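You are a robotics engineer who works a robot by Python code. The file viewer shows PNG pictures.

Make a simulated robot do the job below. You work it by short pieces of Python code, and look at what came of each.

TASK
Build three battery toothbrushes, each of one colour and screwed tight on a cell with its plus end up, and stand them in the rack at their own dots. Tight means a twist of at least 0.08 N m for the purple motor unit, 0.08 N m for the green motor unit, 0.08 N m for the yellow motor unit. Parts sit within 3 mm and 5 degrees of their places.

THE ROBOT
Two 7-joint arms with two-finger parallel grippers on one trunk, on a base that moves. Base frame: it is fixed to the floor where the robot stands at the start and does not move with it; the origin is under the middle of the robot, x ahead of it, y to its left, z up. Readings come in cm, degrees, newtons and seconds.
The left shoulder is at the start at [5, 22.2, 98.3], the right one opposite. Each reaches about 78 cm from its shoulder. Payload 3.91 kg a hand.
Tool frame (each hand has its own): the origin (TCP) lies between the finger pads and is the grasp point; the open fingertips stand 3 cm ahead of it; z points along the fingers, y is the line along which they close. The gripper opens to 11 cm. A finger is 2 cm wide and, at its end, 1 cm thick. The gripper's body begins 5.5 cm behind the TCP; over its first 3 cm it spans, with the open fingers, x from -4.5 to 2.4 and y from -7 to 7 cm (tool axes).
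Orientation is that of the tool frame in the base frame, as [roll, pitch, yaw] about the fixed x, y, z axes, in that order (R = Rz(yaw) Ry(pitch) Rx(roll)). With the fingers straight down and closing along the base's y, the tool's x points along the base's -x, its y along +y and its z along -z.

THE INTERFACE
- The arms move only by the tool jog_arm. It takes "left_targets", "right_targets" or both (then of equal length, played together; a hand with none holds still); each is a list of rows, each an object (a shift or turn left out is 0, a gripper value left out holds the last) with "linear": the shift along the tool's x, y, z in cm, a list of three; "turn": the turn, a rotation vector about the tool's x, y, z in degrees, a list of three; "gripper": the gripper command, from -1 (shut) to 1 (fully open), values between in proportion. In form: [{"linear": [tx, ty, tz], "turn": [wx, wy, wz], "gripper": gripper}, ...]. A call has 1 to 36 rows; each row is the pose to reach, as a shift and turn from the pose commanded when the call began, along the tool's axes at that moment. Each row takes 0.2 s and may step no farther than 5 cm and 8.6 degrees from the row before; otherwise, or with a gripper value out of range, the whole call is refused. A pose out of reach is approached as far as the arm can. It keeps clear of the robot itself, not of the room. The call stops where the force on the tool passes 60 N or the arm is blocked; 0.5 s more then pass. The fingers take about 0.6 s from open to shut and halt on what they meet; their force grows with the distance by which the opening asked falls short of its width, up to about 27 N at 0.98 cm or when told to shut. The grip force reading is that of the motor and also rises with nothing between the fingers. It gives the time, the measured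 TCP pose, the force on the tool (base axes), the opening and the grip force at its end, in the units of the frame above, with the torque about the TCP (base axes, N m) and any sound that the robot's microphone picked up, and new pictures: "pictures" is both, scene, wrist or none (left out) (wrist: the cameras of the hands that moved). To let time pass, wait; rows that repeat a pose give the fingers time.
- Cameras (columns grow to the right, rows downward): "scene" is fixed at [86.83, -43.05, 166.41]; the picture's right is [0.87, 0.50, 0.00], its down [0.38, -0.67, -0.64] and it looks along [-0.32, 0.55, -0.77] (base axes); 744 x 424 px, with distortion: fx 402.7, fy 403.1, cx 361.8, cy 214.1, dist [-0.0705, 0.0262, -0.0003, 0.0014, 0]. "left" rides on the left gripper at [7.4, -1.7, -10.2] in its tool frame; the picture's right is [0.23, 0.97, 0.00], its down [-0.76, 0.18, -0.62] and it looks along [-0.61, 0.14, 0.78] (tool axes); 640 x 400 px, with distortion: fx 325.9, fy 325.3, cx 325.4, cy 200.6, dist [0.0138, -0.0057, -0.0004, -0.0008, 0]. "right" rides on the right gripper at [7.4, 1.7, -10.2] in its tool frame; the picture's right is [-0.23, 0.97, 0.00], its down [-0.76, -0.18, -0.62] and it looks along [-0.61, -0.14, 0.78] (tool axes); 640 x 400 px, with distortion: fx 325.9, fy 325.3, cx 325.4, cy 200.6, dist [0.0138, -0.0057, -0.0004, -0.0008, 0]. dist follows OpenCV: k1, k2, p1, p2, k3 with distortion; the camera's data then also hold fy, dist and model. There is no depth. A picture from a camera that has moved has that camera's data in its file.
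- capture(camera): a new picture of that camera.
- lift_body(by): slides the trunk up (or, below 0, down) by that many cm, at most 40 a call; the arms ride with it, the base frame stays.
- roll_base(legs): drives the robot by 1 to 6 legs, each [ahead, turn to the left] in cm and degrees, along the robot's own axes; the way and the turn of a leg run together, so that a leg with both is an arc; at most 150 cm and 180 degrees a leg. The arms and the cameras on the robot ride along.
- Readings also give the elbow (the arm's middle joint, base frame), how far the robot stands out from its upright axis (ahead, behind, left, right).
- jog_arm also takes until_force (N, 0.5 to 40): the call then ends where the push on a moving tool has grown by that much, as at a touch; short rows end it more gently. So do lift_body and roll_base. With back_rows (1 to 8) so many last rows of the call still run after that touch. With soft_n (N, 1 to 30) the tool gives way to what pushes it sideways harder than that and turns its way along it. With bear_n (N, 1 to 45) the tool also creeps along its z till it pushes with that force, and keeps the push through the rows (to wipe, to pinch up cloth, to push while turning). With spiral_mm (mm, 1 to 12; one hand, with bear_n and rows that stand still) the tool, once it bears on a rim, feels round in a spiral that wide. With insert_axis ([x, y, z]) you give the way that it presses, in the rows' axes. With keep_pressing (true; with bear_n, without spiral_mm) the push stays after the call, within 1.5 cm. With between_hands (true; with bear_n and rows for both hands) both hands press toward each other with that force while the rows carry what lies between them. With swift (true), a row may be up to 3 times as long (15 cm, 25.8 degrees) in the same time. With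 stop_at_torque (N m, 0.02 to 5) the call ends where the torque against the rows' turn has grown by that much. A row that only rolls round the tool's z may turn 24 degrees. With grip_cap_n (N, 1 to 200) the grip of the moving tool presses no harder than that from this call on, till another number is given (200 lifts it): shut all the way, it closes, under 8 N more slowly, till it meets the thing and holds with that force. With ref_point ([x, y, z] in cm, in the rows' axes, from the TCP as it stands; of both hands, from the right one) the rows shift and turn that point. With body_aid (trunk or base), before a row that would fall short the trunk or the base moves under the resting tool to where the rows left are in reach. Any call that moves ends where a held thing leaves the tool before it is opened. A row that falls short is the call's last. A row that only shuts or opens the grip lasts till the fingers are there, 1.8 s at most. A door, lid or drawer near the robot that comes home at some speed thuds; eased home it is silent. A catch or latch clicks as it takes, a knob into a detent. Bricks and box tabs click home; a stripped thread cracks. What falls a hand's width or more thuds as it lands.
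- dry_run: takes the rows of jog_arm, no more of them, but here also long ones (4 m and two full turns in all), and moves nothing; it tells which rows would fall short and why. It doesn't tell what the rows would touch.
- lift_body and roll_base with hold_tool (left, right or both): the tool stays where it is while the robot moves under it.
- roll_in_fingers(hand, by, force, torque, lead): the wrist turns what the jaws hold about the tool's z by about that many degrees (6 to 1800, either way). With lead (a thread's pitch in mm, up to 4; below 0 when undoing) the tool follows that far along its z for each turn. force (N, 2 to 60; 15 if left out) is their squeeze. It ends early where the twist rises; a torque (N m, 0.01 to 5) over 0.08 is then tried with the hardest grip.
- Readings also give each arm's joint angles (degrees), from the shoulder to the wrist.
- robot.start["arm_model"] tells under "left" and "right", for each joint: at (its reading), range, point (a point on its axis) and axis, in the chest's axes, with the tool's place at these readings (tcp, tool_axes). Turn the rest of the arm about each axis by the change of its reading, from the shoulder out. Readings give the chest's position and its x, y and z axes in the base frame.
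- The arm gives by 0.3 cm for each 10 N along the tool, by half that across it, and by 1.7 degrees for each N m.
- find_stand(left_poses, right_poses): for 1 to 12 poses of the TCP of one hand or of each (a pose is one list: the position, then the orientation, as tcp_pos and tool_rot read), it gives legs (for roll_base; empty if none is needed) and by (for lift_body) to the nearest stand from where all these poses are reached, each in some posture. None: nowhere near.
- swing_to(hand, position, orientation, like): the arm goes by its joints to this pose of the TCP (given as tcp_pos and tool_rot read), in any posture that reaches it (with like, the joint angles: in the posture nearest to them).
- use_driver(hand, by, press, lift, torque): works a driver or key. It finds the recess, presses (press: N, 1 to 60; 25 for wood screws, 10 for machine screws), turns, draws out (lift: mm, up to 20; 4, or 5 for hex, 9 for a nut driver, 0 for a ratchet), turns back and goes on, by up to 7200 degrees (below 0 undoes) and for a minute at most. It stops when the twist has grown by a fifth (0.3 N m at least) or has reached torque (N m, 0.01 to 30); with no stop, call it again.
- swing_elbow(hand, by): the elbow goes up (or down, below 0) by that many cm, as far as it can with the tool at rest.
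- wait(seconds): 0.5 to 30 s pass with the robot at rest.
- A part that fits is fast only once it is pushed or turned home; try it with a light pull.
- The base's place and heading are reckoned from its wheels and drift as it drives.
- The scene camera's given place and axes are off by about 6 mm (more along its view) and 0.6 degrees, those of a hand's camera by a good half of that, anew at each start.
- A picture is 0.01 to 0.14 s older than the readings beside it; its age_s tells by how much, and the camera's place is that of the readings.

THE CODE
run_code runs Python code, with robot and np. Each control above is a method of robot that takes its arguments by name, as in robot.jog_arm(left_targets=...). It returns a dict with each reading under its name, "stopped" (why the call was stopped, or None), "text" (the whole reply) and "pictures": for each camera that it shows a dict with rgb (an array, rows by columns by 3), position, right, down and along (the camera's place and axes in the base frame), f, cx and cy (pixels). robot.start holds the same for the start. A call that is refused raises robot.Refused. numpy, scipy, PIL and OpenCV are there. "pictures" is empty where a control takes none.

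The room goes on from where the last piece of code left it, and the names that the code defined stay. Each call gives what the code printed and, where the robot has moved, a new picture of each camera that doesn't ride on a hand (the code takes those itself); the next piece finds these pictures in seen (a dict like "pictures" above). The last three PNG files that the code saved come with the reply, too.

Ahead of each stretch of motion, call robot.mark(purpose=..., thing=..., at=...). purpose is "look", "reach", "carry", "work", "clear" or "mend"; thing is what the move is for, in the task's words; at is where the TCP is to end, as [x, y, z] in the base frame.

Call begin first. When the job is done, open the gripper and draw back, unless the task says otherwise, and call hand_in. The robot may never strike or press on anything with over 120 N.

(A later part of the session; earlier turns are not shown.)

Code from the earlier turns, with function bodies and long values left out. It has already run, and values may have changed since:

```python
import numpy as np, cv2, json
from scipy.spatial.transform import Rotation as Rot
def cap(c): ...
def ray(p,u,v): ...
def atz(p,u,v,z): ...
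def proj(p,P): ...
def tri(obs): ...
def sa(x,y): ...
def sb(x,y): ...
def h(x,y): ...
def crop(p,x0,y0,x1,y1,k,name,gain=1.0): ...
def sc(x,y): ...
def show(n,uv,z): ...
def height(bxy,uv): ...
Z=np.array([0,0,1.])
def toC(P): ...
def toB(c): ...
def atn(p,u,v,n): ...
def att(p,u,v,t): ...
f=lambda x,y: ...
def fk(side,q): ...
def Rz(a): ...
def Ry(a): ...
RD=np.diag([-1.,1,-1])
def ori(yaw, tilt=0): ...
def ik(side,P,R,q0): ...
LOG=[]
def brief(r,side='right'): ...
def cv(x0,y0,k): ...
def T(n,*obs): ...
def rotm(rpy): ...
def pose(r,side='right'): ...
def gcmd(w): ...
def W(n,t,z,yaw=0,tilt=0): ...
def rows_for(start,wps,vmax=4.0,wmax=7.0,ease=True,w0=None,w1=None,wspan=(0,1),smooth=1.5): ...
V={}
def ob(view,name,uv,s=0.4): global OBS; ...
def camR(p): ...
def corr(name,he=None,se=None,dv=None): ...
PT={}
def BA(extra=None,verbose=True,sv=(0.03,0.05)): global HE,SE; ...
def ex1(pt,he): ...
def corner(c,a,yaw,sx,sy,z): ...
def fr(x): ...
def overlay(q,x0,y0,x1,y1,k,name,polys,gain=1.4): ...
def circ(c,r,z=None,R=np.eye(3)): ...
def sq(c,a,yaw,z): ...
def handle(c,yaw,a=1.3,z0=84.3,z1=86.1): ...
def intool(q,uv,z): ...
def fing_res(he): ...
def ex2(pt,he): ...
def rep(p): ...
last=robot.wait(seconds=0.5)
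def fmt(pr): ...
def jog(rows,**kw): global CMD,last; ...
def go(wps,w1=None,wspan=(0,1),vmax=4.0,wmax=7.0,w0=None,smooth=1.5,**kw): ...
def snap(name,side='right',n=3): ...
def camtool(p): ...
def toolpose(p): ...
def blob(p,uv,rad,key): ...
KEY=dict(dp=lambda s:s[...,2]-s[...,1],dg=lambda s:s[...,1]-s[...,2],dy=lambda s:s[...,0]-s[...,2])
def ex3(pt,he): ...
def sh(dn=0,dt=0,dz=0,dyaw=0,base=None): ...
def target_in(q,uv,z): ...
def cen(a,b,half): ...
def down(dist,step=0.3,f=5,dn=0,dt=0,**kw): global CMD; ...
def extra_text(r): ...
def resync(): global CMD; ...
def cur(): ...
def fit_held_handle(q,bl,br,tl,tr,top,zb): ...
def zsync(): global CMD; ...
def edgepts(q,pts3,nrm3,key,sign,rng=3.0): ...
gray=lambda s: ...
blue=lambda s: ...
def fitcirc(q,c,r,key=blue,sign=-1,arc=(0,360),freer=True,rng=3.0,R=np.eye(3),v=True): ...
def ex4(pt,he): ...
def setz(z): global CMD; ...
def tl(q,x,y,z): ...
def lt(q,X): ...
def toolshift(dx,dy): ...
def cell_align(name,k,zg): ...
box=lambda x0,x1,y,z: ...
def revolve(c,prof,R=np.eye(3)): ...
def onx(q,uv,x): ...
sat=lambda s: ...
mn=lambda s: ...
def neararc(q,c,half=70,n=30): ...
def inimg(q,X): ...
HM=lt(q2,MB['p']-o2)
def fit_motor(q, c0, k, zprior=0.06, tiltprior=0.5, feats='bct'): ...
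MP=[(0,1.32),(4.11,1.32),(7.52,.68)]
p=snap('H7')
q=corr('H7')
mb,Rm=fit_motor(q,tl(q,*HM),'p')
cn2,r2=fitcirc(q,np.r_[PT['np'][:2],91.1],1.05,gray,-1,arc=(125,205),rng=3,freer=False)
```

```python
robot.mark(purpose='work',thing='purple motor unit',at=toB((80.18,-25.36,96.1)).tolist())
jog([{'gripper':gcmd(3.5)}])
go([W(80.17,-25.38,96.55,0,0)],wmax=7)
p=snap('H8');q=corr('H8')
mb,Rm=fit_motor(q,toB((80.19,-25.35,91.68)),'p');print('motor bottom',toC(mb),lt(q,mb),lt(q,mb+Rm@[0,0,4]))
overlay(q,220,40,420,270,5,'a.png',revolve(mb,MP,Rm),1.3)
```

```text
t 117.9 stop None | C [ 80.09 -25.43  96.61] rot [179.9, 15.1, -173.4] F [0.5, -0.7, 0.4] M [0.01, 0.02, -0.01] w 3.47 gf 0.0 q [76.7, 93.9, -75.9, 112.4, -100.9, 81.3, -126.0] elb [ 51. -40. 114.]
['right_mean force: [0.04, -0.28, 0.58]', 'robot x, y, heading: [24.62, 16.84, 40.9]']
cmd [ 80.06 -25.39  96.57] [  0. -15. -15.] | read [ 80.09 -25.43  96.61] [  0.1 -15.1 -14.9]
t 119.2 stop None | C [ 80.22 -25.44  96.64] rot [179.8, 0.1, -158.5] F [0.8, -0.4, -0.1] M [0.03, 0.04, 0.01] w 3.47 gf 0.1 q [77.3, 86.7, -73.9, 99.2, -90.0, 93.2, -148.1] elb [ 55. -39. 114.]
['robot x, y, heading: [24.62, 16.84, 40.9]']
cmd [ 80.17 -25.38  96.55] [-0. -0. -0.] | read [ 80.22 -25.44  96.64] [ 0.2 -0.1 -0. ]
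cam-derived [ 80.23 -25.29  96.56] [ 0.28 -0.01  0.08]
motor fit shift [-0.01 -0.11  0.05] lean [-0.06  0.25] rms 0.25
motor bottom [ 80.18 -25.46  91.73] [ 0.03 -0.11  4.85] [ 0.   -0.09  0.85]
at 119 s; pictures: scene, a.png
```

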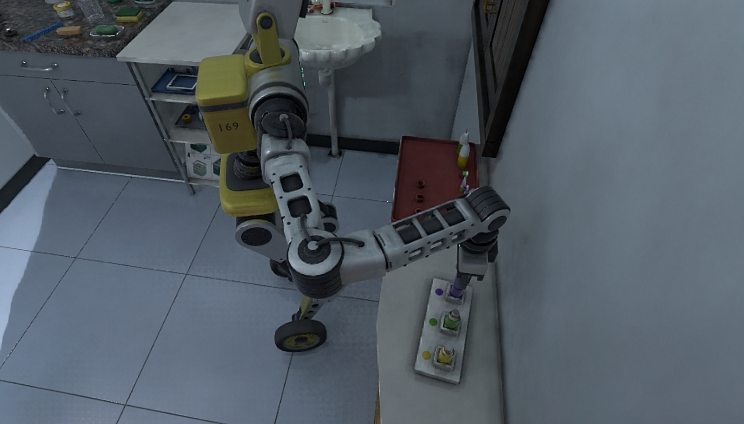

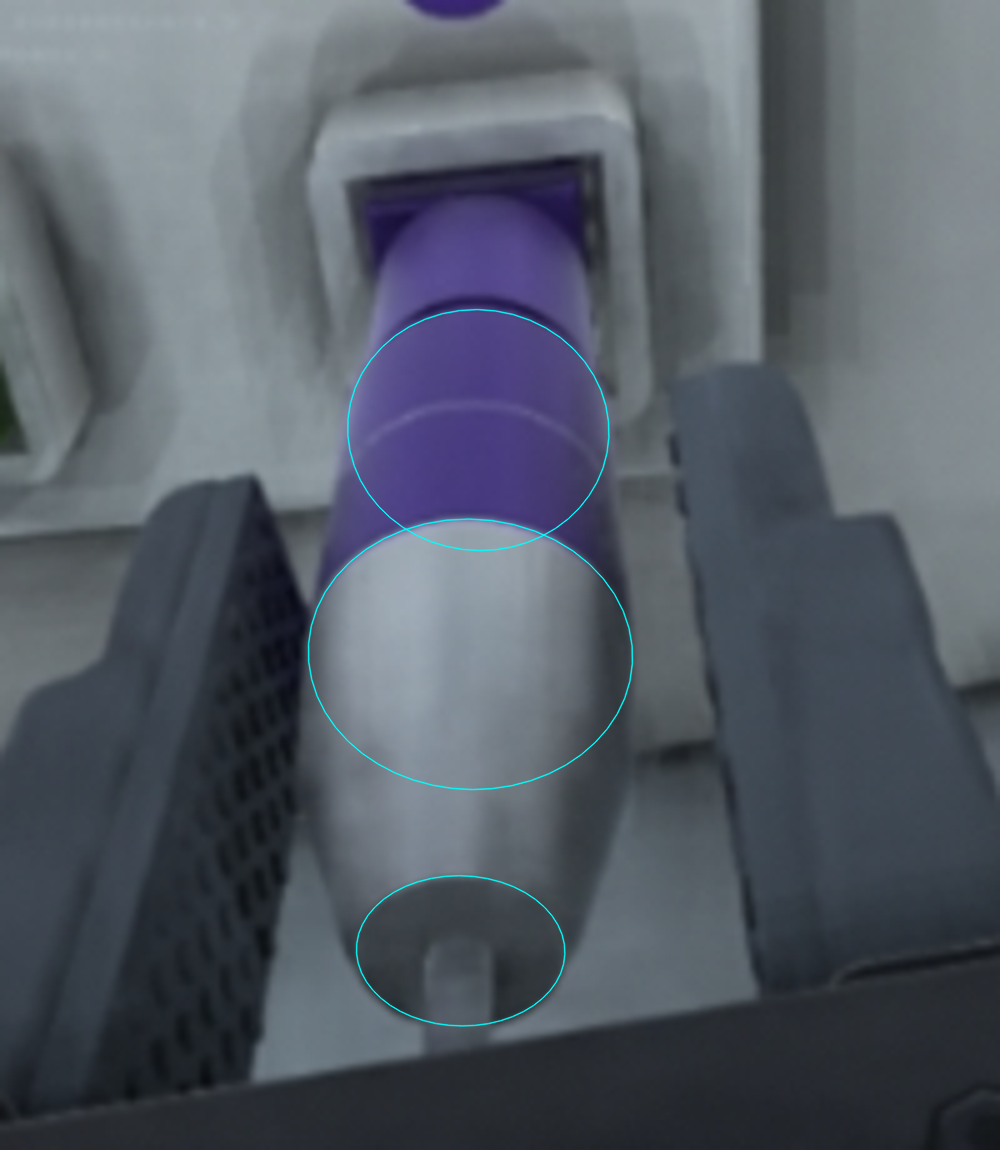

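```python
jog([{'linear':[0.02,-.10,0]}])
def roll(**kw):
    global last
    last=robot.roll_in_fingers(hand='right',**kw);LOG.append(last);brief(last);extra_text(last);print('read',fmt(pose(last)));print({k:v for k,v in last.items() if not k.startswith(('left','right_','text','pict','chest','stands','trunk'))})
roll(by=100,force=15,torque=.12,lead=2.5)
p=snap('H9');crop(p,220,40,420,270,5,'a.png',1.3)
```

```text
t 119.5 stop None | C [ 80.22 -25.42  96.64] rot [179.7, 0.2, -158.5] F [0.8, 0.2, 0.8] M [-0.01, 0.02, -0.01] w 3.47 gf 0.1 q [77.3, 86.7, -73.9, 99.3, -90.1, 93.2, -148.0] elb [ 55. -39. 114.]
['robot x, y, heading: [24.62, 16.84, 40.9]']
cmd [ 80.15 -25.48  96.55] [-0. -0. -0.] | read [ 80.22 -25.42  96.64] [ 0.3 -0.2 -0. ]
t 128.7 stop None | C [ 80.38 -25.28  96.69] rot [179.8, -0.2, 101.3] F [0.7, 0.3, 0.6] M [-0.03, 0.0, 0.0] w 4.11 gf 0.0 q [70.6, 86.0, -66.4, 98.7, -90.6, 94.1, -47.8] elb [ 55. -39. 114.]
['right_mean force: [0.05, 0.05, 0.12]', 'robot x, y, heading: [24.62, 16.84, 40.9]', 'fingers rolled: 100.0', 'strokes: 2']
read [ 80.38 -25.28  96.69] [   0.2    0.2 -100.2]
{'stopped': None, 'clock': 128.7, 'robot x, y, heading': [24.62, 16.84, 40.9], 'fingers rolled': 100.0, 'strokes': 2}
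cam-derived [ 80.33 -25.36  96.43] [   0.07    0.31 -100.09]
at 129 s; pictures: scene, a.png
```

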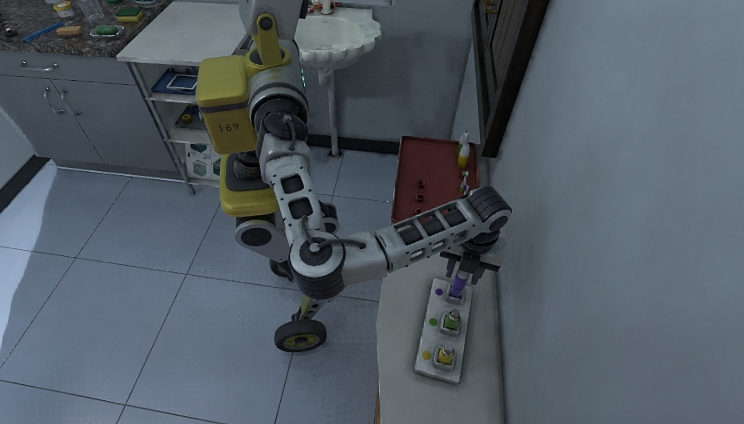

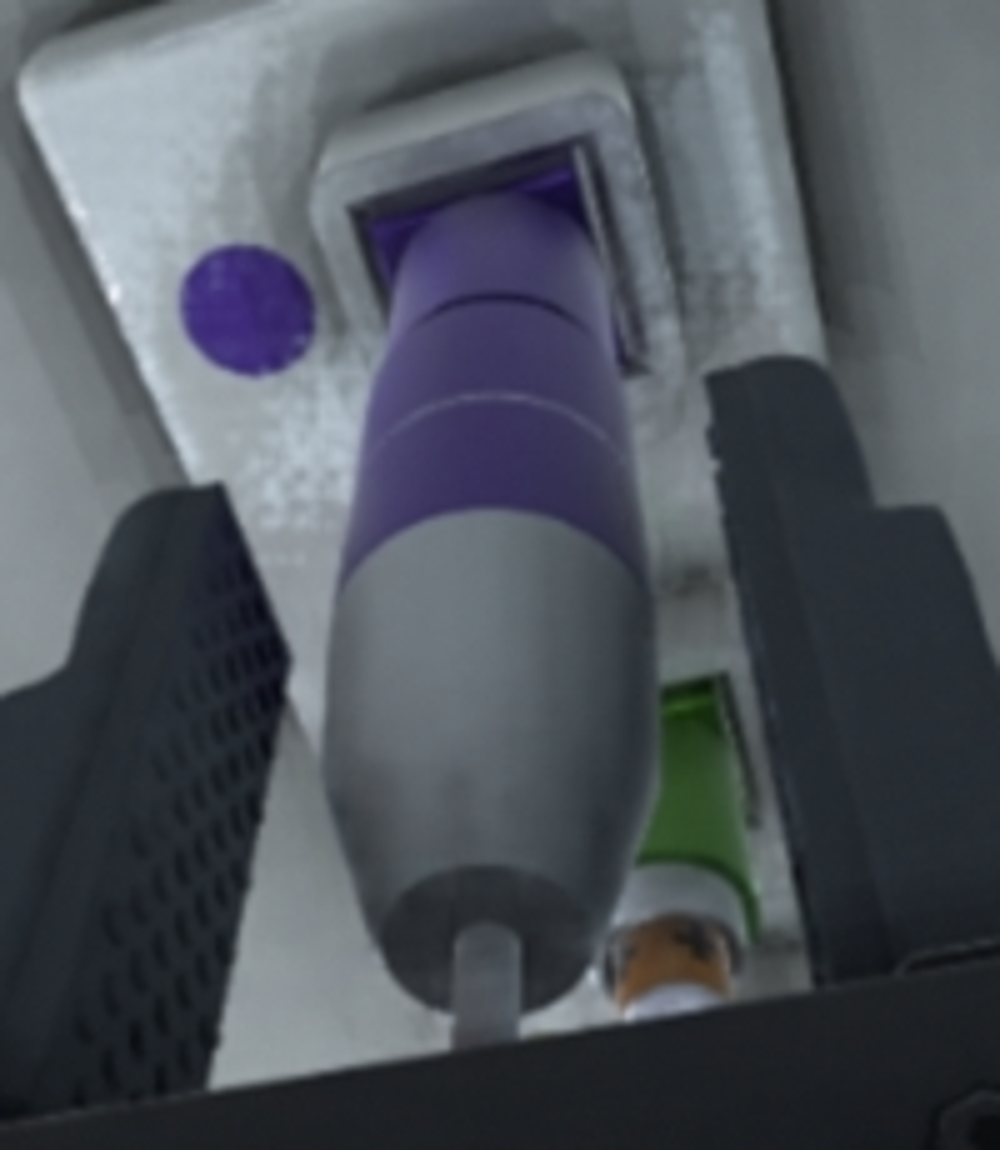

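```python
CMD=W(80.3,-25.36,96.5,-100.1,0);V['H9']['cmd']=CMD
q=corr('H9');mb,Rm=fit_motor(q,toB((80.25,-25.38,91.62)),'p');print('motor bottom',toC(mb),lt(q,mb),lt(q,mb+Rm@[0,0,4]))
for vw in('H8','H9'):
    qq=corr(vw);c,r=fitcirc(qq,PT['dp'],.873,KEY['dp'],-1,rng=4,freer=False,arc=(0,360) if vw=='H9' else(-60,40));print(vw,'dot in tool',lt(qq,c))
crop(V['H8'],285,85,345,125,16,'a.png',1.6);crop(V['H9'],290,85,350,125,16,'b.png',1.6)
```

```text
motor fit shift [0.17 0.08 0.05] lean [0.11 0.25] rms 0.3
motor bottom [ 80.42 -25.3   91.67] [0.03 0.07 4.86] [0.03 0.09 0.86]
circ [ 76.71 -24.97  86.11] r 0.873 rms 0.1
H8 dot in tool [ 3.5   0.37 10.46]
circ [ 77.01 -24.86  86.11] r 0.873 rms 0.09
H9 dot in tool [-0.15 -3.38 10.41]
at 129 s; pictures: a.png, b.png
```

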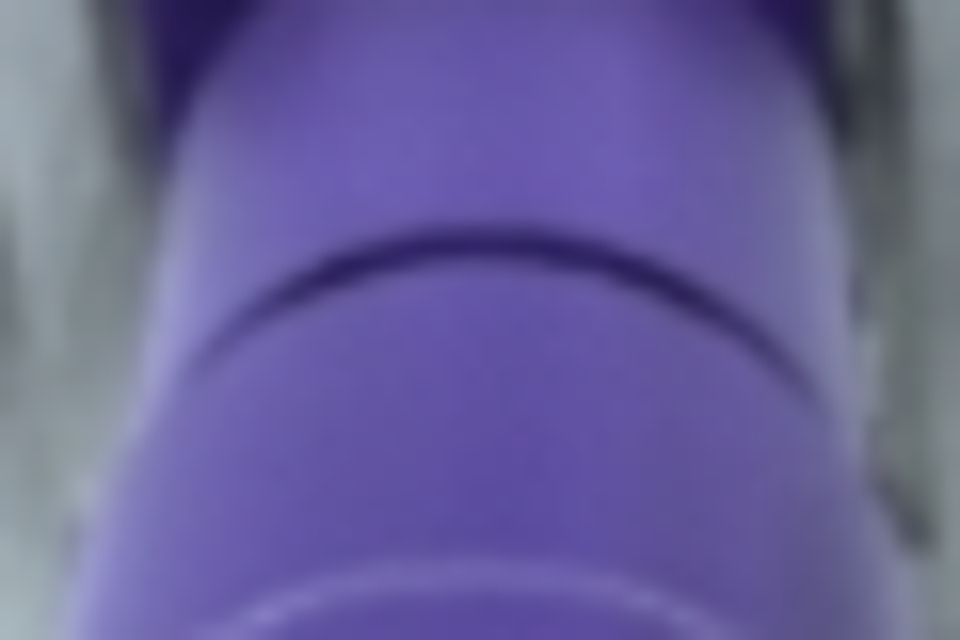

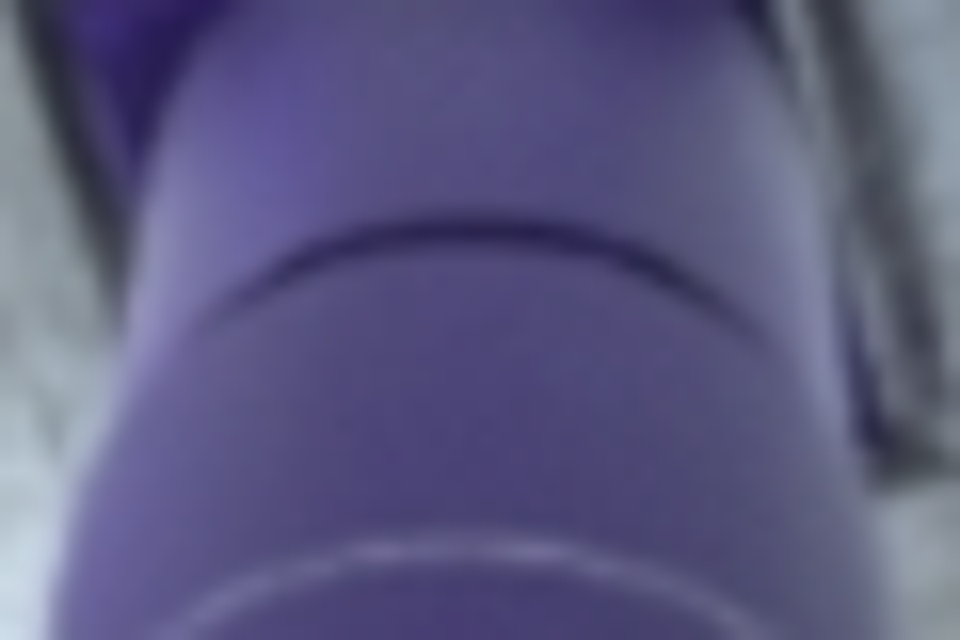

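```python
CMD=W(80.2,-25.42,96.5,-100.0,0)
def yawof(R): return Rot.from_matrix(Rz(-21.5)@R@RD.T).as_euler('xyz',degrees=True)[2]
def stroke(y0,y1,pitch=.25,cap=6,tq=.05,step=20):
    """open hand at any yaw: turn back to y0, shut, turn to y1 (clockwise), open. True if the twist rose."""
    global CMD
    P0,R0_=CMD;yc=yawof(R0_);rows=[];a0=yc-y0;a1=yc-y1
    n=int(np.ceil(abs(a0)/23.5))
    if abs(a0)>.5:
        jog([{'turn':[0,0,a0*(i+1)/n]} for i in range(n)]+[{'turn':[0,0,a0],'gripper':-1}],grip_cap_n=cap)
    else: jog([{'gripper':-1}],grip_cap_n=cap)
    P0,R0_=CMD;A=y0-y1;n=int(np.ceil(A/step))
    r=jog([{'turn':[0,0,A*(i+1)/n],'linear':[0,0,pitch*A*(i+1)/n/360]} for i in range(n)],stop_at_torque=tq)
    if r['stopped']:
        a=y0-yawof(pose(r)[1]);CMD=(P0+R0_@[0,0,pitch*a/360],R0_@Rz(a));print('rose after',round(a,1),fmt(CMD));return True
    jog([{'gripper':gcmd(3.5)}]);return False
rose=stroke(10,-110)
p=snap('H10');crop(p,285,80,355,125,14,'a.png',1.6)
```

```text
t 131.4 stop None | C [ 80.4  -25.12  96.54] rot [-180.0, -0.3, -148.5] F [-0.3, -0.8, 0.6] M [0.03, 0.02, 0.0] w 2.69 gf 7.6 q [67.3, 85.5, -62.2, 98.5, -90.9, 95.5, -157.9] elb [ 55. -39. 113.]
['robot x, y, heading: [24.62, 16.84, 40.9]']
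cmd [ 80.2  -25.42  96.5 ] [ 0.  0. 10.] | read [ 80.4  -25.12  96.54] [-0.   0.3 10. ]
t 133.3 stop None | C [ 80.37 -25.13  96.5 ] rot [179.7, 0.1, 91.4] F [1.8, -0.6, -0.4] M [0.05, -0.19, 0.03] w 2.64 gf 6.6 q [63.6, 85.7, -58.4, 99.0, -91.4, 95.3, -37.6] elb [ 55. -39. 113.]
['robot x, y, heading: [24.62, 16.84, 40.9]']
cmd [ 80.2  -25.42  96.42] [   0.    0. -110.] | read [ 80.37 -25.13  96.5 ] [   0.3   -0.1 -110.1]
t 133.9 stop None | C [ 80.37 -25.32  96.5 ] rot [179.9, -0.3, 91.5] F [0.6, -0.3, 0.1] M [0.01, -0.01, 0.03] w 3.53 gf 0.1 q [63.5, 86.0, -58.4, 99.0, -90.8, 95.0, -37.8] elb [ 55. -39. 113.]
['right_mean force: [0.59, 0.16, 0.26]', 'robot x, y, heading: [24.61, 16.84, 40.9]']
cmd [ 80.2  -25.42  96.42] [   0.    0. -110.] | read [ 80.37 -25.32  96.5 ] [   0.1    0.3 -110. ]
cam-derived [ 80.27 -25.32  96.38] [  -0.02    0.49 -110.01]
at 134 s; pictures: scene, a.png
```

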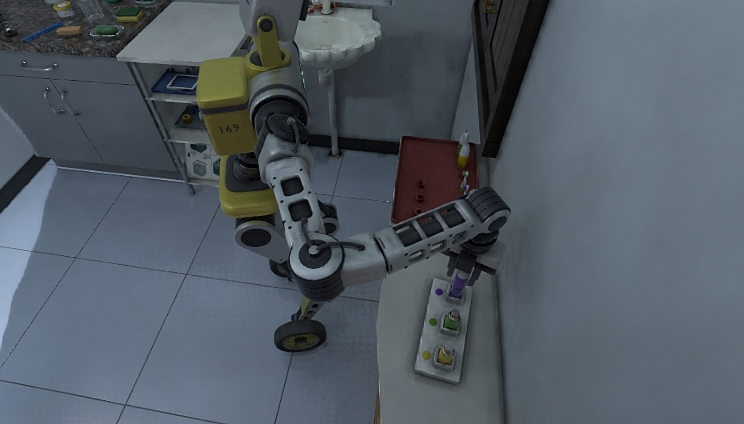

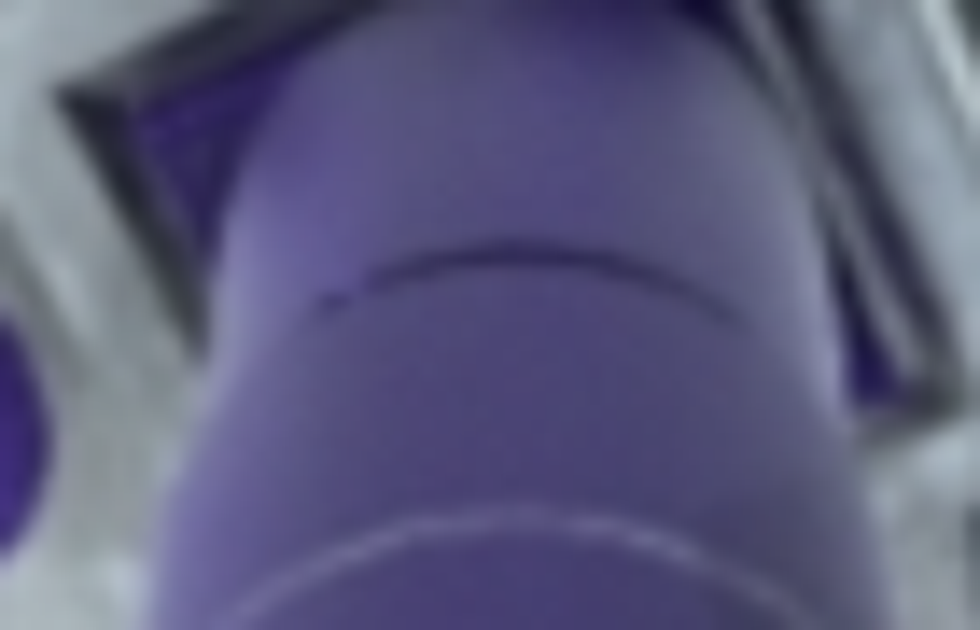

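```python
q=corr('H10');mb,Rm=fit_motor(q,toB((80.3,-25.38,91.55)),'p');print('motor bottom',toC(mb),lt(q,mb),lt(q,mb+Rm@[0,0,4]))
c,r=fitcirc(q,PT['dp'],.873,KEY['dp'],-1,rng=4,freer=False);print('dot in tool',lt(q,c),'socket in tool',lt(q,c+PT['sp']-PT['dp']))
qq=corr('H9');c,r=fitcirc(qq,PT['dp'],.873,KEY['dp'],-1,rng=4,freer=False);print('H9 socket in tool',lt(qq,c+PT['sp']-PT['dp']))
overlay(q,220,40,420,270,5,'a.png',revolve(mb,MP,Rm),1.3)
```

```text
motor fit shift [0.21 0.03 0.02] lean [-0.01  0.28] rms 0.22
motor bottom [ 80.51 -25.35  91.57] [0.07 0.22 4.86] [0.09 0.24 0.86]
circ [ 77.06 -24.91  86.11] r 0.873 rms 0.13
dot in tool [-0.73 -3.18 10.31] socket in tool [0.03 0.22 8.52]
circ [ 77.01 -24.86  86.11] r 0.873 rms 0.09
H9 socket in tool [0.01 0.11 8.62]
at 134 s; pictures: a.png
```

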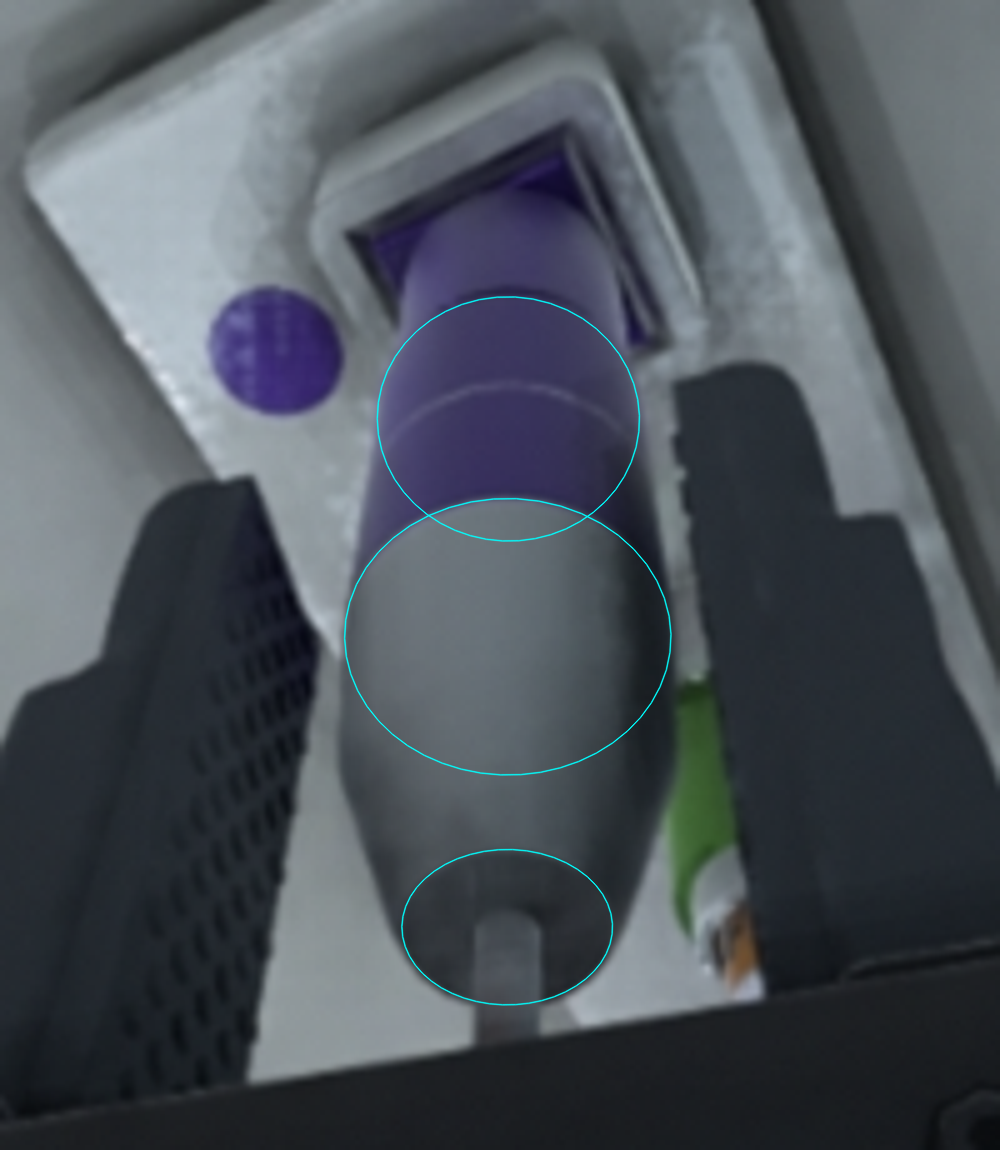

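```python
def rackcheck():
    s_=snap('Sx','scene',8)
    for k in('dp','dg','dy'):
        uv=proj(corr('S'),PT[k])[0];a=blob(V['S'],uv,6,KEY[k]);b=blob(s_,uv,6,KEY[k]);print(k,(b-a).round(2),toC(atz(corr('S'),*b,86.1)-atz(corr('S'),*a,86.1)))
rackcheck()
crop(V['Sx'],400,230,530,390,7,'a.png',1.5)
```

```text
dp [0.01 0.03] [ 0.   -0.01  0.  ]
dg [-0.07  0.02] [-0.01 -0.01  0.  ]
dy [ 0.   -0.02] [-0.  0.  0.]
at 134 s; pictures: a.png
```

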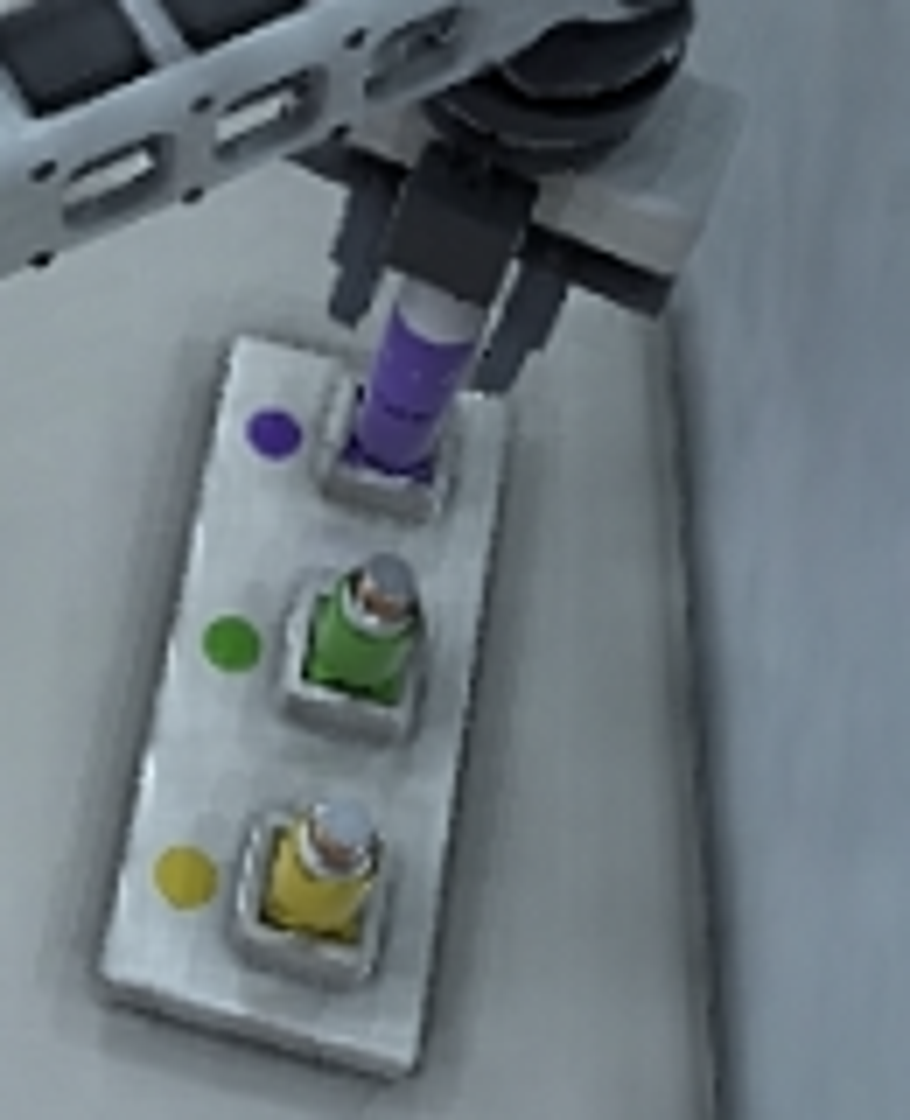

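```python
AX=np.array([.10,.055])
def stroke(y0,y1,pitch=.25,cap=6,tq=.05,step=20,shift=(0,0)):
    global CMD
    P0,R0_=CMD;yc=yawof(R0_);a0=yc-y0
    n=max(1,int(np.ceil(abs(a0)/23.5)));sv=np.array([shift[0],shift[1],0.])
    rows=[]
    if abs(a0)>.5 or np.any(sv):
        rows=[{'turn':[0,0,a0*(i+1)/n],'linear':(sv if n>1 or True else sv).tolist()} for i in range(n)]
        if np.any(sv) and abs(a0)>8: rows=[{'turn':[0,0,np.sign(a0)*5],'linear':sv.tolist()}]+rows
    jog(rows+[{'turn':[0,0,a0],'linear':sv.tolist(),'gripper':-1}],grip_cap_n=cap)
    P0,R0_=CMD;A=y0-y1;n=int(np.ceil(A/step))
    r=jog([{'turn':[0,0,A*(i+1)/n],'linear':[0,0,pitch*A*(i+1)/n/360]} for i in range(n)],stop_at_torque=tq)
    if r['stopped']:
        a=y0-yawof(pose(r)[1]);CMD=(P0+R0_@[0,0,pitch*a/360],R0_@Rz(a));print('rose after',round(a,1),fmt(CMD));return True
    jog([{'gripper':gcmd(3.5)}]);return False
tot=220
for i in range(3):
    rose=stroke(10,-110,shift=(-.02,.16) if i==0 else (0,0))
    p=snap('H11_%d'%i);crop(p,260,60,380,240,5,'abc'[i]+'.png',1.6)
    if rose: break
```

```text
t 136.5 stop None | C [ 80.68 -25.49  96.46] rot [179.7, 0.0, -148.1] F [0.1, 0.3, 0.2] M [-0.01, 0.01, -0.01] w 2.62 gf 7.8 q [60.5, 85.4, -55.1, 98.1, -91.2, 95.6, -158.7] elb [ 55. -39. 113.]
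['robot x, y, heading: [24.62, 16.84, 40.9]']
cmd [ 80.34 -25.49  96.42] [ 0.  0. 10.] | read [ 80.68 -25.49  96.46] [ 0.3  0.  10.4]
t 138.2 stop None | C [ 80.53 -25.46  96.46] rot [180.0, 0.0, 91.3] F [0.1, 0.1, 0.6] M [-0.09, -0.07, 0.01] w 2.61 gf 7.1 q [57.5, 85.2, -51.9, 98.5, -91.8, 95.9, -37.9] elb [ 55. -39. 112.]
['robot x, y, heading: [24.62, 16.84, 40.9]']
cmd [ 80.34 -25.49  96.33] [   0.    0. -110.] | read [ 80.53 -25.46  96.46] [   0.     0.  -110.2]
t 138.7 stop None | C [ 80.62 -25.37  96.29] rot [179.8, 0.2, 91.8] F [-0.1, -0.2, -0.2] M [0.0, -0.01, -0.04] w 3.51 gf 0.0 q [57.3, 85.2, -52.0, 98.5, -91.9, 95.7, -38.3] elb [ 55. -39. 112.]
['right_mean force: [0.27, -0.29, 0.19]', 'robot x, y, heading: [24.62, 16.84, 40.9]']
cmd [ 80.34 -25.49  96.33] [   0.    0. -110.] | read [ 80.62 -25.37  96.29] [   0.2   -0.2 -109.7]
cam-derived [ 80.37 -25.48  96.18] [   0.17    0.01 -109.76]
t 141.3 stop None | C [ 80.56 -25.34  96.49] rot [-180.0, 0.2, -148.2] F [-0.3, 0.2, 0.7] M [-0.03, -0.01, 0.02] w 2.65 gf 6.8 q [55.8, 85.2, -50.6, 98.4, -92.0, 95.4, -158.5] elb [ 55. -39. 113.]
['robot x, y, heading: [24.62, 16.84, 40.9]']
cmd [ 80.34 -25.49  96.33] [ 0.  0. 10.] | read [ 80.56 -25.34  96.49] [-0.  -0.2 10.3]
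t 143.0 stop None | C [ 80.52 -25.32  96.44] rot [-179.9, 0.0, 91.2] F [1.9, -1.7, 0.4] M [-0.1, -0.09, -0.02] w 2.65 gf 6.4 q [53.1, 84.9, -47.7, 98.4, -92.2, 95.9, -37.9] elb [ 55. -39. 113.]
['robot x, y, heading: [24.62, 16.84, 40.9]']
cmd [ 80.34 -25.49  96.25] [   0.    0. -110.] | read [ 80.52 -25.32  96.44] [  -0.1    0.  -110.3]
t 143.5 stop None | C [ 80.49 -25.4   96.43] rot [180.0, 0.0, 91.8] F [-0.2, -0.4, -0.5] M [-0.02, 0.0, -0.02] w 3.55 gf 0.0 q [53.1, 84.9, -47.7, 98.4, -92.2, 95.9, -38.4] elb [ 55. -39. 113.]
['right_mean force: [0.18, -0.49, 0.14]', 'robot x, y, heading: [24.62, 16.84, 40.9]']
cmd [ 80.34 -25.49  96.25] [   0.    0. -110.] | read [ 80.49 -25.4   96.43] [   0.     0.  -109.7]
cam-derived [ 80.45 -25.5   96.35] [  -0.02    0.03 -109.72]
t 146.2 stop None | C [ 80.63 -25.41  96.23] rot [179.8, 0.0, -148.3] F [-0.7, 1.0, -0.3] M [0.01, 0.02, 0.0] w 2.65 gf 7.6 q [51.2, 84.7, -45.7, 98.1, -92.4, 96.0, -158.6] elb [ 55. -39. 112.]
['robot x, y, heading: [24.62, 16.84, 40.9]']
cmd [ 80.34 -25.49  96.25] [ 0.  0. 10.] | read [ 80.63 -25.41  96.23] [ 0.2  0.  10.2]
t 147.9 stop None | C [ 80.61 -25.36  96.19] rot [180.0, 0.1, 91.5] F [0.0, -1.4, 1.0] M [-0.03, -0.09, 0.0] w 2.65 gf 7.4 q [48.8, 84.4, -44.0, 98.3, -93.0, 95.5, -38.2] elb [ 55. -39. 113.]
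['robot x, y, heading: [24.62, 16.84, 40.9]']
cmd [ 80.34 -25.49  96.17] [   0.    0. -110.] | read [ 80.61 -25.36  96.19] [   0.    -0.1 -110. ]
t 148.4 stop None | C [ 80.58 -25.27  96.29] rot [179.9, 0.1, 91.6] F [1.2, 0.2, -0.3] M [-0.01, -0.01, 0.0] w 3.55 gf 0.0 q [48.9, 84.4, -44.0, 98.4, -93.0, 95.6, -38.2] elb [ 55. -39. 113.]
['right_mean force: [0.21, -0.3, 0.02]', 'robot x, y, heading: [24.62, 16.84, 40.9]']
cmd [ 80.34 -25.49  96.17] [   0.    0. -110.] | read [ 80.58 -25.27  96.29] [   0.1   -0.1 -109.9]
cam-derived [ 80.55 -25.5   96.28] [  -0.07   -0.09 -109.9 ]
at 148 s; pictures: scene, a.png, b.png, c.png
```

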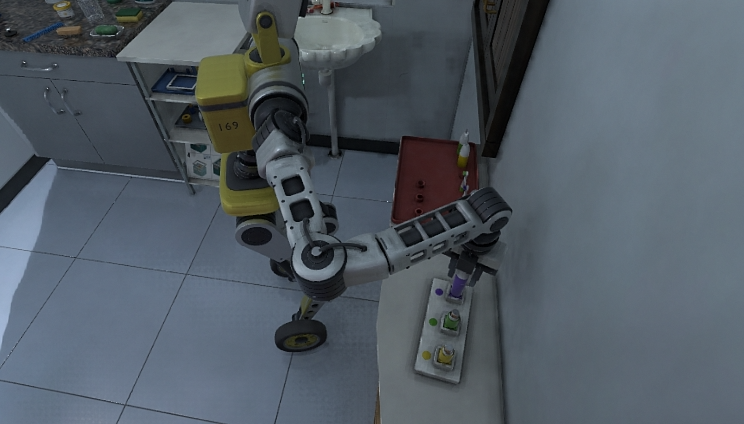

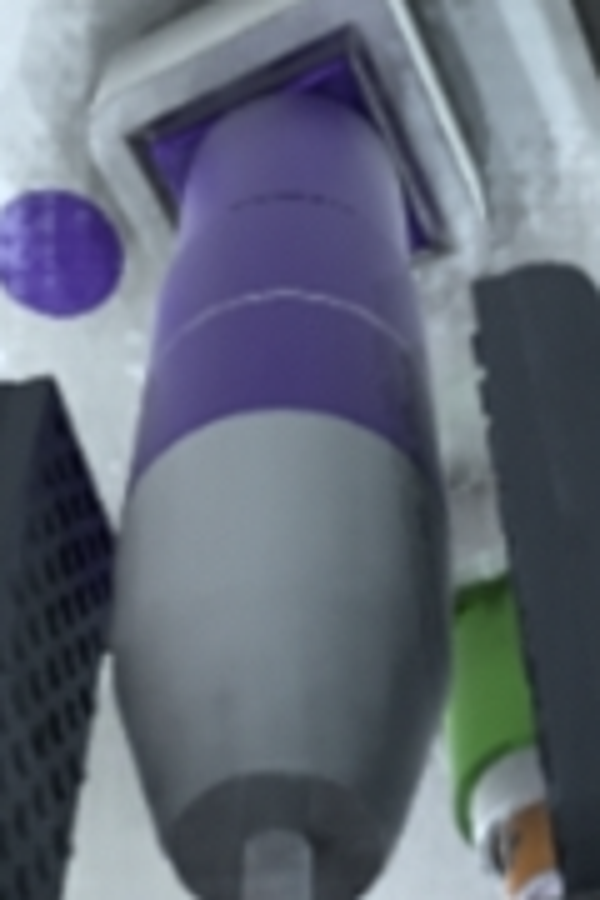

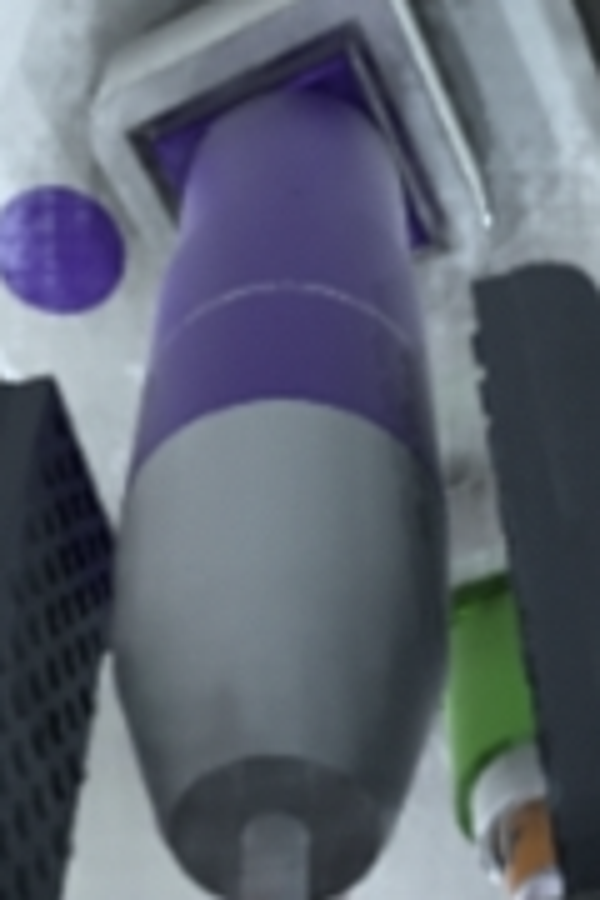

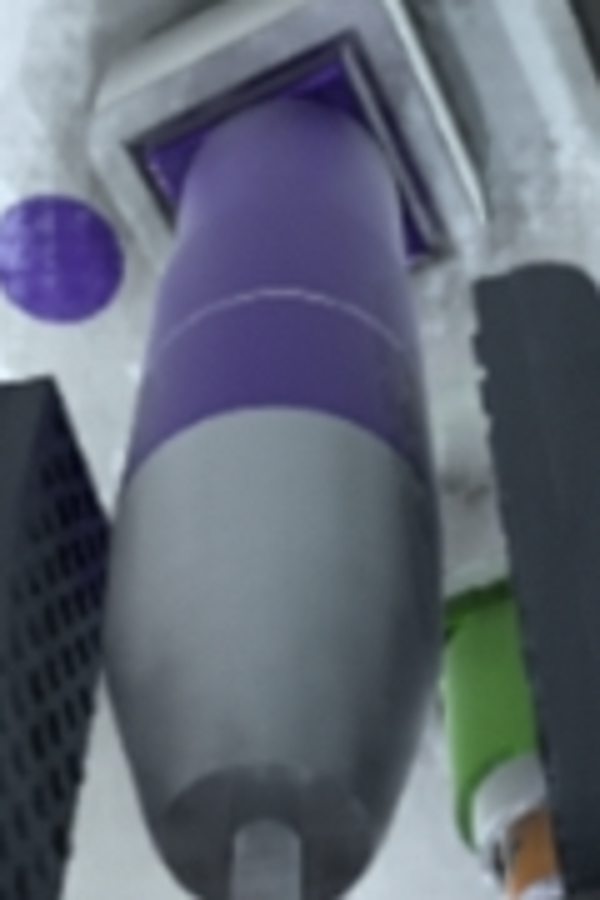

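```python
for i in range(2):
    rose=stroke(10,-110,shift=(0,-.05) if i==0 else (0,0))
    p=snap('H12_%d'%i);crop(p,260,60,380,240,5,'abc'[i]+'.png',1.6)
    if rose: break
```

```text
t 151.1 stop None | C [ 80.64 -25.47  96.25] rot [179.8, 0.2, -148.8] F [0.9, 0.6, -0.4] M [-0.01, 0.02, 0.02] w 2.64 gf 7.6 q [47.1, 84.8, -42.5, 98.5, -92.6, 95.0, -158.2] elb [ 55. -39. 113.]
['robot x, y, heading: [24.62, 16.84, 40.9]']
cmd [ 80.3  -25.48  96.17] [ 0.  0. 10.] | read [ 80.64 -25.47  96.25] [ 0.2 -0.2  9.7]
t 152.8 stop None | C [ 80.66 -25.43  96.2 ] rot [179.8, 0.1, 91.4] F [1.2, -0.3, -0.4] M [-0.03, -0.03, 0.03] w 2.63 gf 6.9 q [45.3, 84.3, -40.3, 98.5, -93.4, 95.7, -37.9] elb [ 55. -39. 112.]
['robot x, y, heading: [24.62, 16.84, 40.9]']
cmd [ 80.3  -25.48  96.08] [   0.    0. -110.] | read [ 80.66 -25.43  96.2 ] [   0.2   -0.1 -110.1]
t 153.3 stop None | C [ 80.66 -25.43  96.2 ] rot [179.9, 0.0, 91.6] F [-0.2, 0.8, 0.6] M [-0.01, -0.01, 0.02] w 3.53 gf 0.0 q [45.3, 84.3, -40.3, 98.5, -93.4, 95.7, -38.4] elb [ 55. -39. 112.]
['right_mean force: [-0.11, 0.34, -0.24]', 'robot x, y, heading: [24.62, 16.84, 40.9]']
cmd [ 80.3  -25.48  96.08] [   0.    0. -110.] | read [ 80.66 -25.43  96.2 ] [   0.1    0.  -109.9]
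cam-derived [ 80.51 -25.55  96.01] [   0.02   -0.08 -109.76]
t 155.8 stop None | C [ 80.6  -25.4   96.23] rot [179.6, 0.1, -148.2] F [1.1, 0.0, -0.2] M [0.05, -0.05, 0.0] w 2.64 gf 7.4 q [44.3, 84.3, -39.2, 98.3, -93.1, 95.5, -158.8] elb [ 55. -39. 112.]
['robot x, y, heading: [24.62, 16.84, 40.9]']
cmd [ 80.3  -25.48  96.08] [ 0.  0. 10.] | read [ 80.6  -25.4   96.23] [ 0.4 -0.1 10.3]
t 157.5 stop None | C [ 80.62 -25.34  96.01] rot [179.8, 0.1, 91.3] F [-0.2, 0.9, 0.0] M [-0.02, -0.04, 0.07] w 2.64 gf 7.1 q [42.4, 84.1, -37.9, 98.6, -93.8, 95.2, -38.0] elb [ 55. -39. 113.]
['robot x, y, heading: [24.62, 16.84, 40.9]']
cmd [ 80.3  -25.48  96.  ] [   0.    0. -110.] | read [ 80.62 -25.34  96.01] [   0.2   -0.1 -110.2]
t 158.0 stop None | C [ 80.61 -25.36  96.  ] rot [179.9, -0.2, 91.6] F [0.3, -0.4, 0.5] M [0.01, 0.0, 0.01] w 3.54 gf 0.1 q [42.3, 84.3, -37.9, 98.5, -93.5, 94.9, -38.5] elb [ 55. -39. 113.]
['right_mean force: [-0.14, 0.02, 0.13]', 'robot x, y, heading: [24.62, 16.84, 40.9]']
cmd [ 80.3  -25.48  96.  ] [   0.    0. -110.] | read [ 80.61 -25.36  96.  ] [   0.1    0.2 -109.9]
cam-derived [ 80.47 -25.47  96.07] [  -0.02    0.23 -109.8 ]
at 158 s; pictures: scene, a.png, b.png
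```

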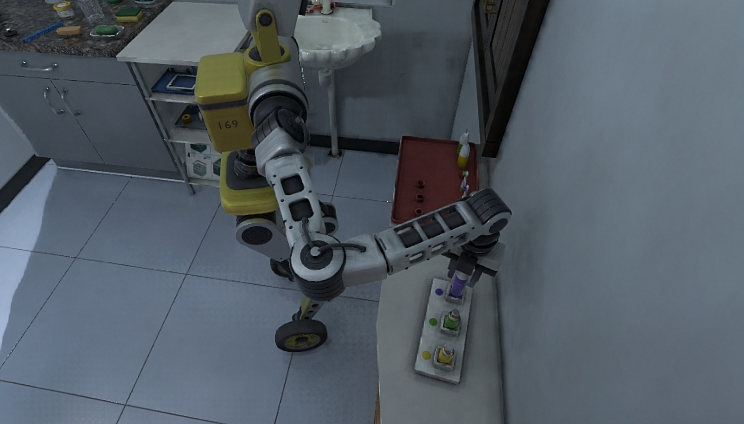

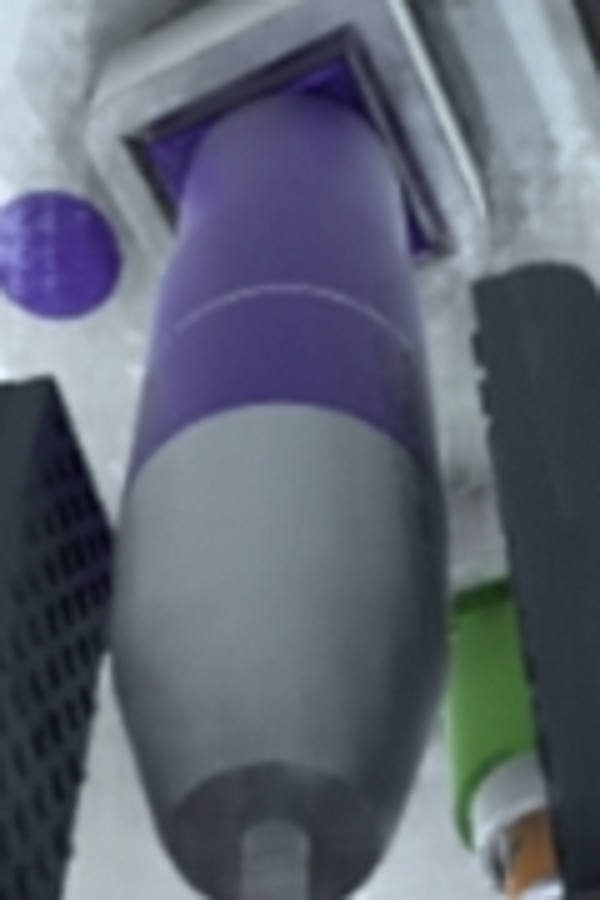

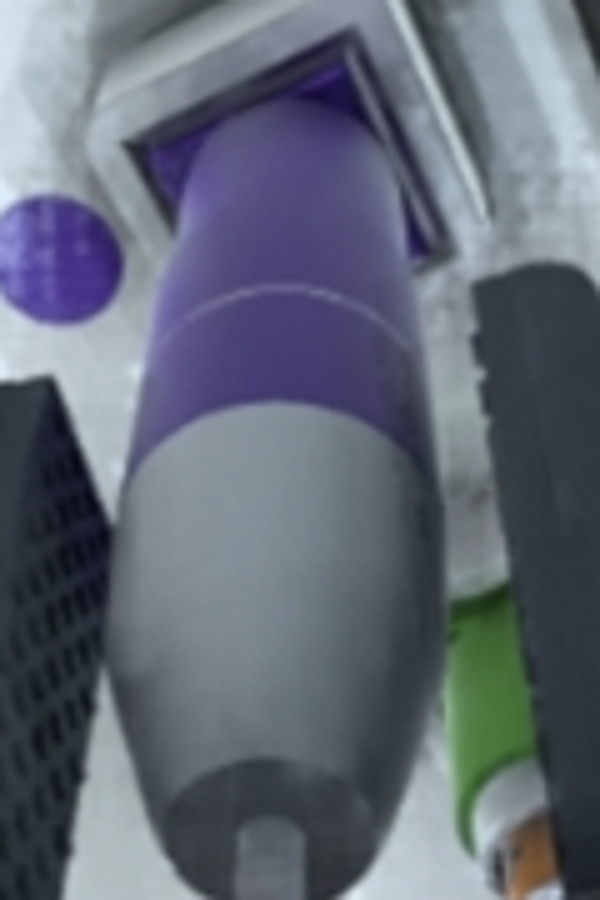

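```python
def back(y0,**kw):
    a0=yawof(CMD[1])-y0;n=max(1,int(np.ceil(abs(a0)/23.5)));jog([{'turn':[0,0,a0*(i+1)/n]} for i in range(n)],**kw)
back(10,grip_cap_n=200)
roll(by=110,force=15,torque=.12,lead=2.5)
print(last['text'])
p=snap('H13');crop(p,260,60,380,240,5,'a.png',1.6)
```

```text
t 159.7 stop None | C [ 80.64 -25.33  96.02] rot [179.7, -0.1, -148.0] F [-0.4, 0.2, -0.4] M [-0.03, -0.01, 0.03] w 3.54 gf 0.0 q [41.8, 84.0, -37.2, 98.3, -93.5, 95.3, -158.9] elb [ 55. -39. 112.]
['robot x, y, heading: [24.62, 16.84, 40.9]']
cmd [ 80.3  -25.48  96.  ] [ 0.  0. 10.] | read [ 80.64 -25.33  96.02] [ 0.3  0.1 10.5]
t 172.1 stop the twist at the wrist rose to the torque asked for | C [ 80.58 -25.37  95.96] rot [-179.9, -0.3, 120.8] F [-0.5, 0.7, 0.6] M [0.01, 0.0, 0.0] w 4.12 gf 0.0 q [40.2, 83.9, -35.6, 98.3, -93.6, 95.4, -67.8] elb [ 55. -39. 113.]
['right_mean force: [0.12, 0.29, 0.13]', 'robot x, y, heading: [24.62, 16.84, 40.9]', 'fingers rolled: 64.0', 'strokes: 3', 'stopped: the twist at the wrist rose to the torque asked for']
read [ 80.58 -25.37  95.96] [ -0.1   0.3 -80.7]
{'stopped': 'the twist at the wrist rose to the torque asked for', 'clock': 172.1, 'robot x, y, heading': [24.62, 16.84, 40.9], 'fingers rolled': 64.0, 'strokes': 3}
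clock: 172.1
left_tcp_pos: [33.41, 56.58, 131.01]
left_tool_rot: [180.0, 0.1, -138.8]
left_ft_force: [-0.5, -1.4, -0.2]
left_mean force: [-0.04, 0.21, 0.07]
left_moment: [-0.01, -0.03, 0.02]
left_gripper_width: 10.97
left_grip_force: 0.1
left_joint angles: [-10.7, 142.5, 48.2, 88.2, -34.9, 110.2, -142.4]
left_elbow: [7.08, 53.78, 138.45]
right_tcp_pos: [84.27, 5.93, 95.96]
right_tool_rot: [-179.9, -0.3, 120.8]
right_ft_force: [-0.5, 0.7, 0.6]
right_mean force: [0.12, 0.29, 0.13]
right_moment: [0.01, 0.0, 0.0]
right_gripper_width: 4.12
right_grip_force: 0.0
right_joint angles: [40.2, 83.9, -35.6, 98.3, -93.6, 95.4, -67.8]
right_elbow: [65.51, -15.84, 112.62]
trunk travel left (down, up): [-38.9, 9.3]
robot x, y, heading: [24.62, 16.84, 40.9]
stands out: [43.4, 29.3, 46.6, 57.3]
chest position: [24.75, 17.14, 114.8]
chest axes: [[0.7535, 0.6575, 0.0], [-0.6575, 0.7535, 0.0], [0.0, 0.0, 1.0]]
fingers rolled: 64.0
strokes: 3
stopped: the twist at the wrist rose to the torque asked for
cam-derived [ 80.48 -25.51  96.05] [ -0.2    0.28 -80.73]
at 172 s; pictures: scene, a.png
```

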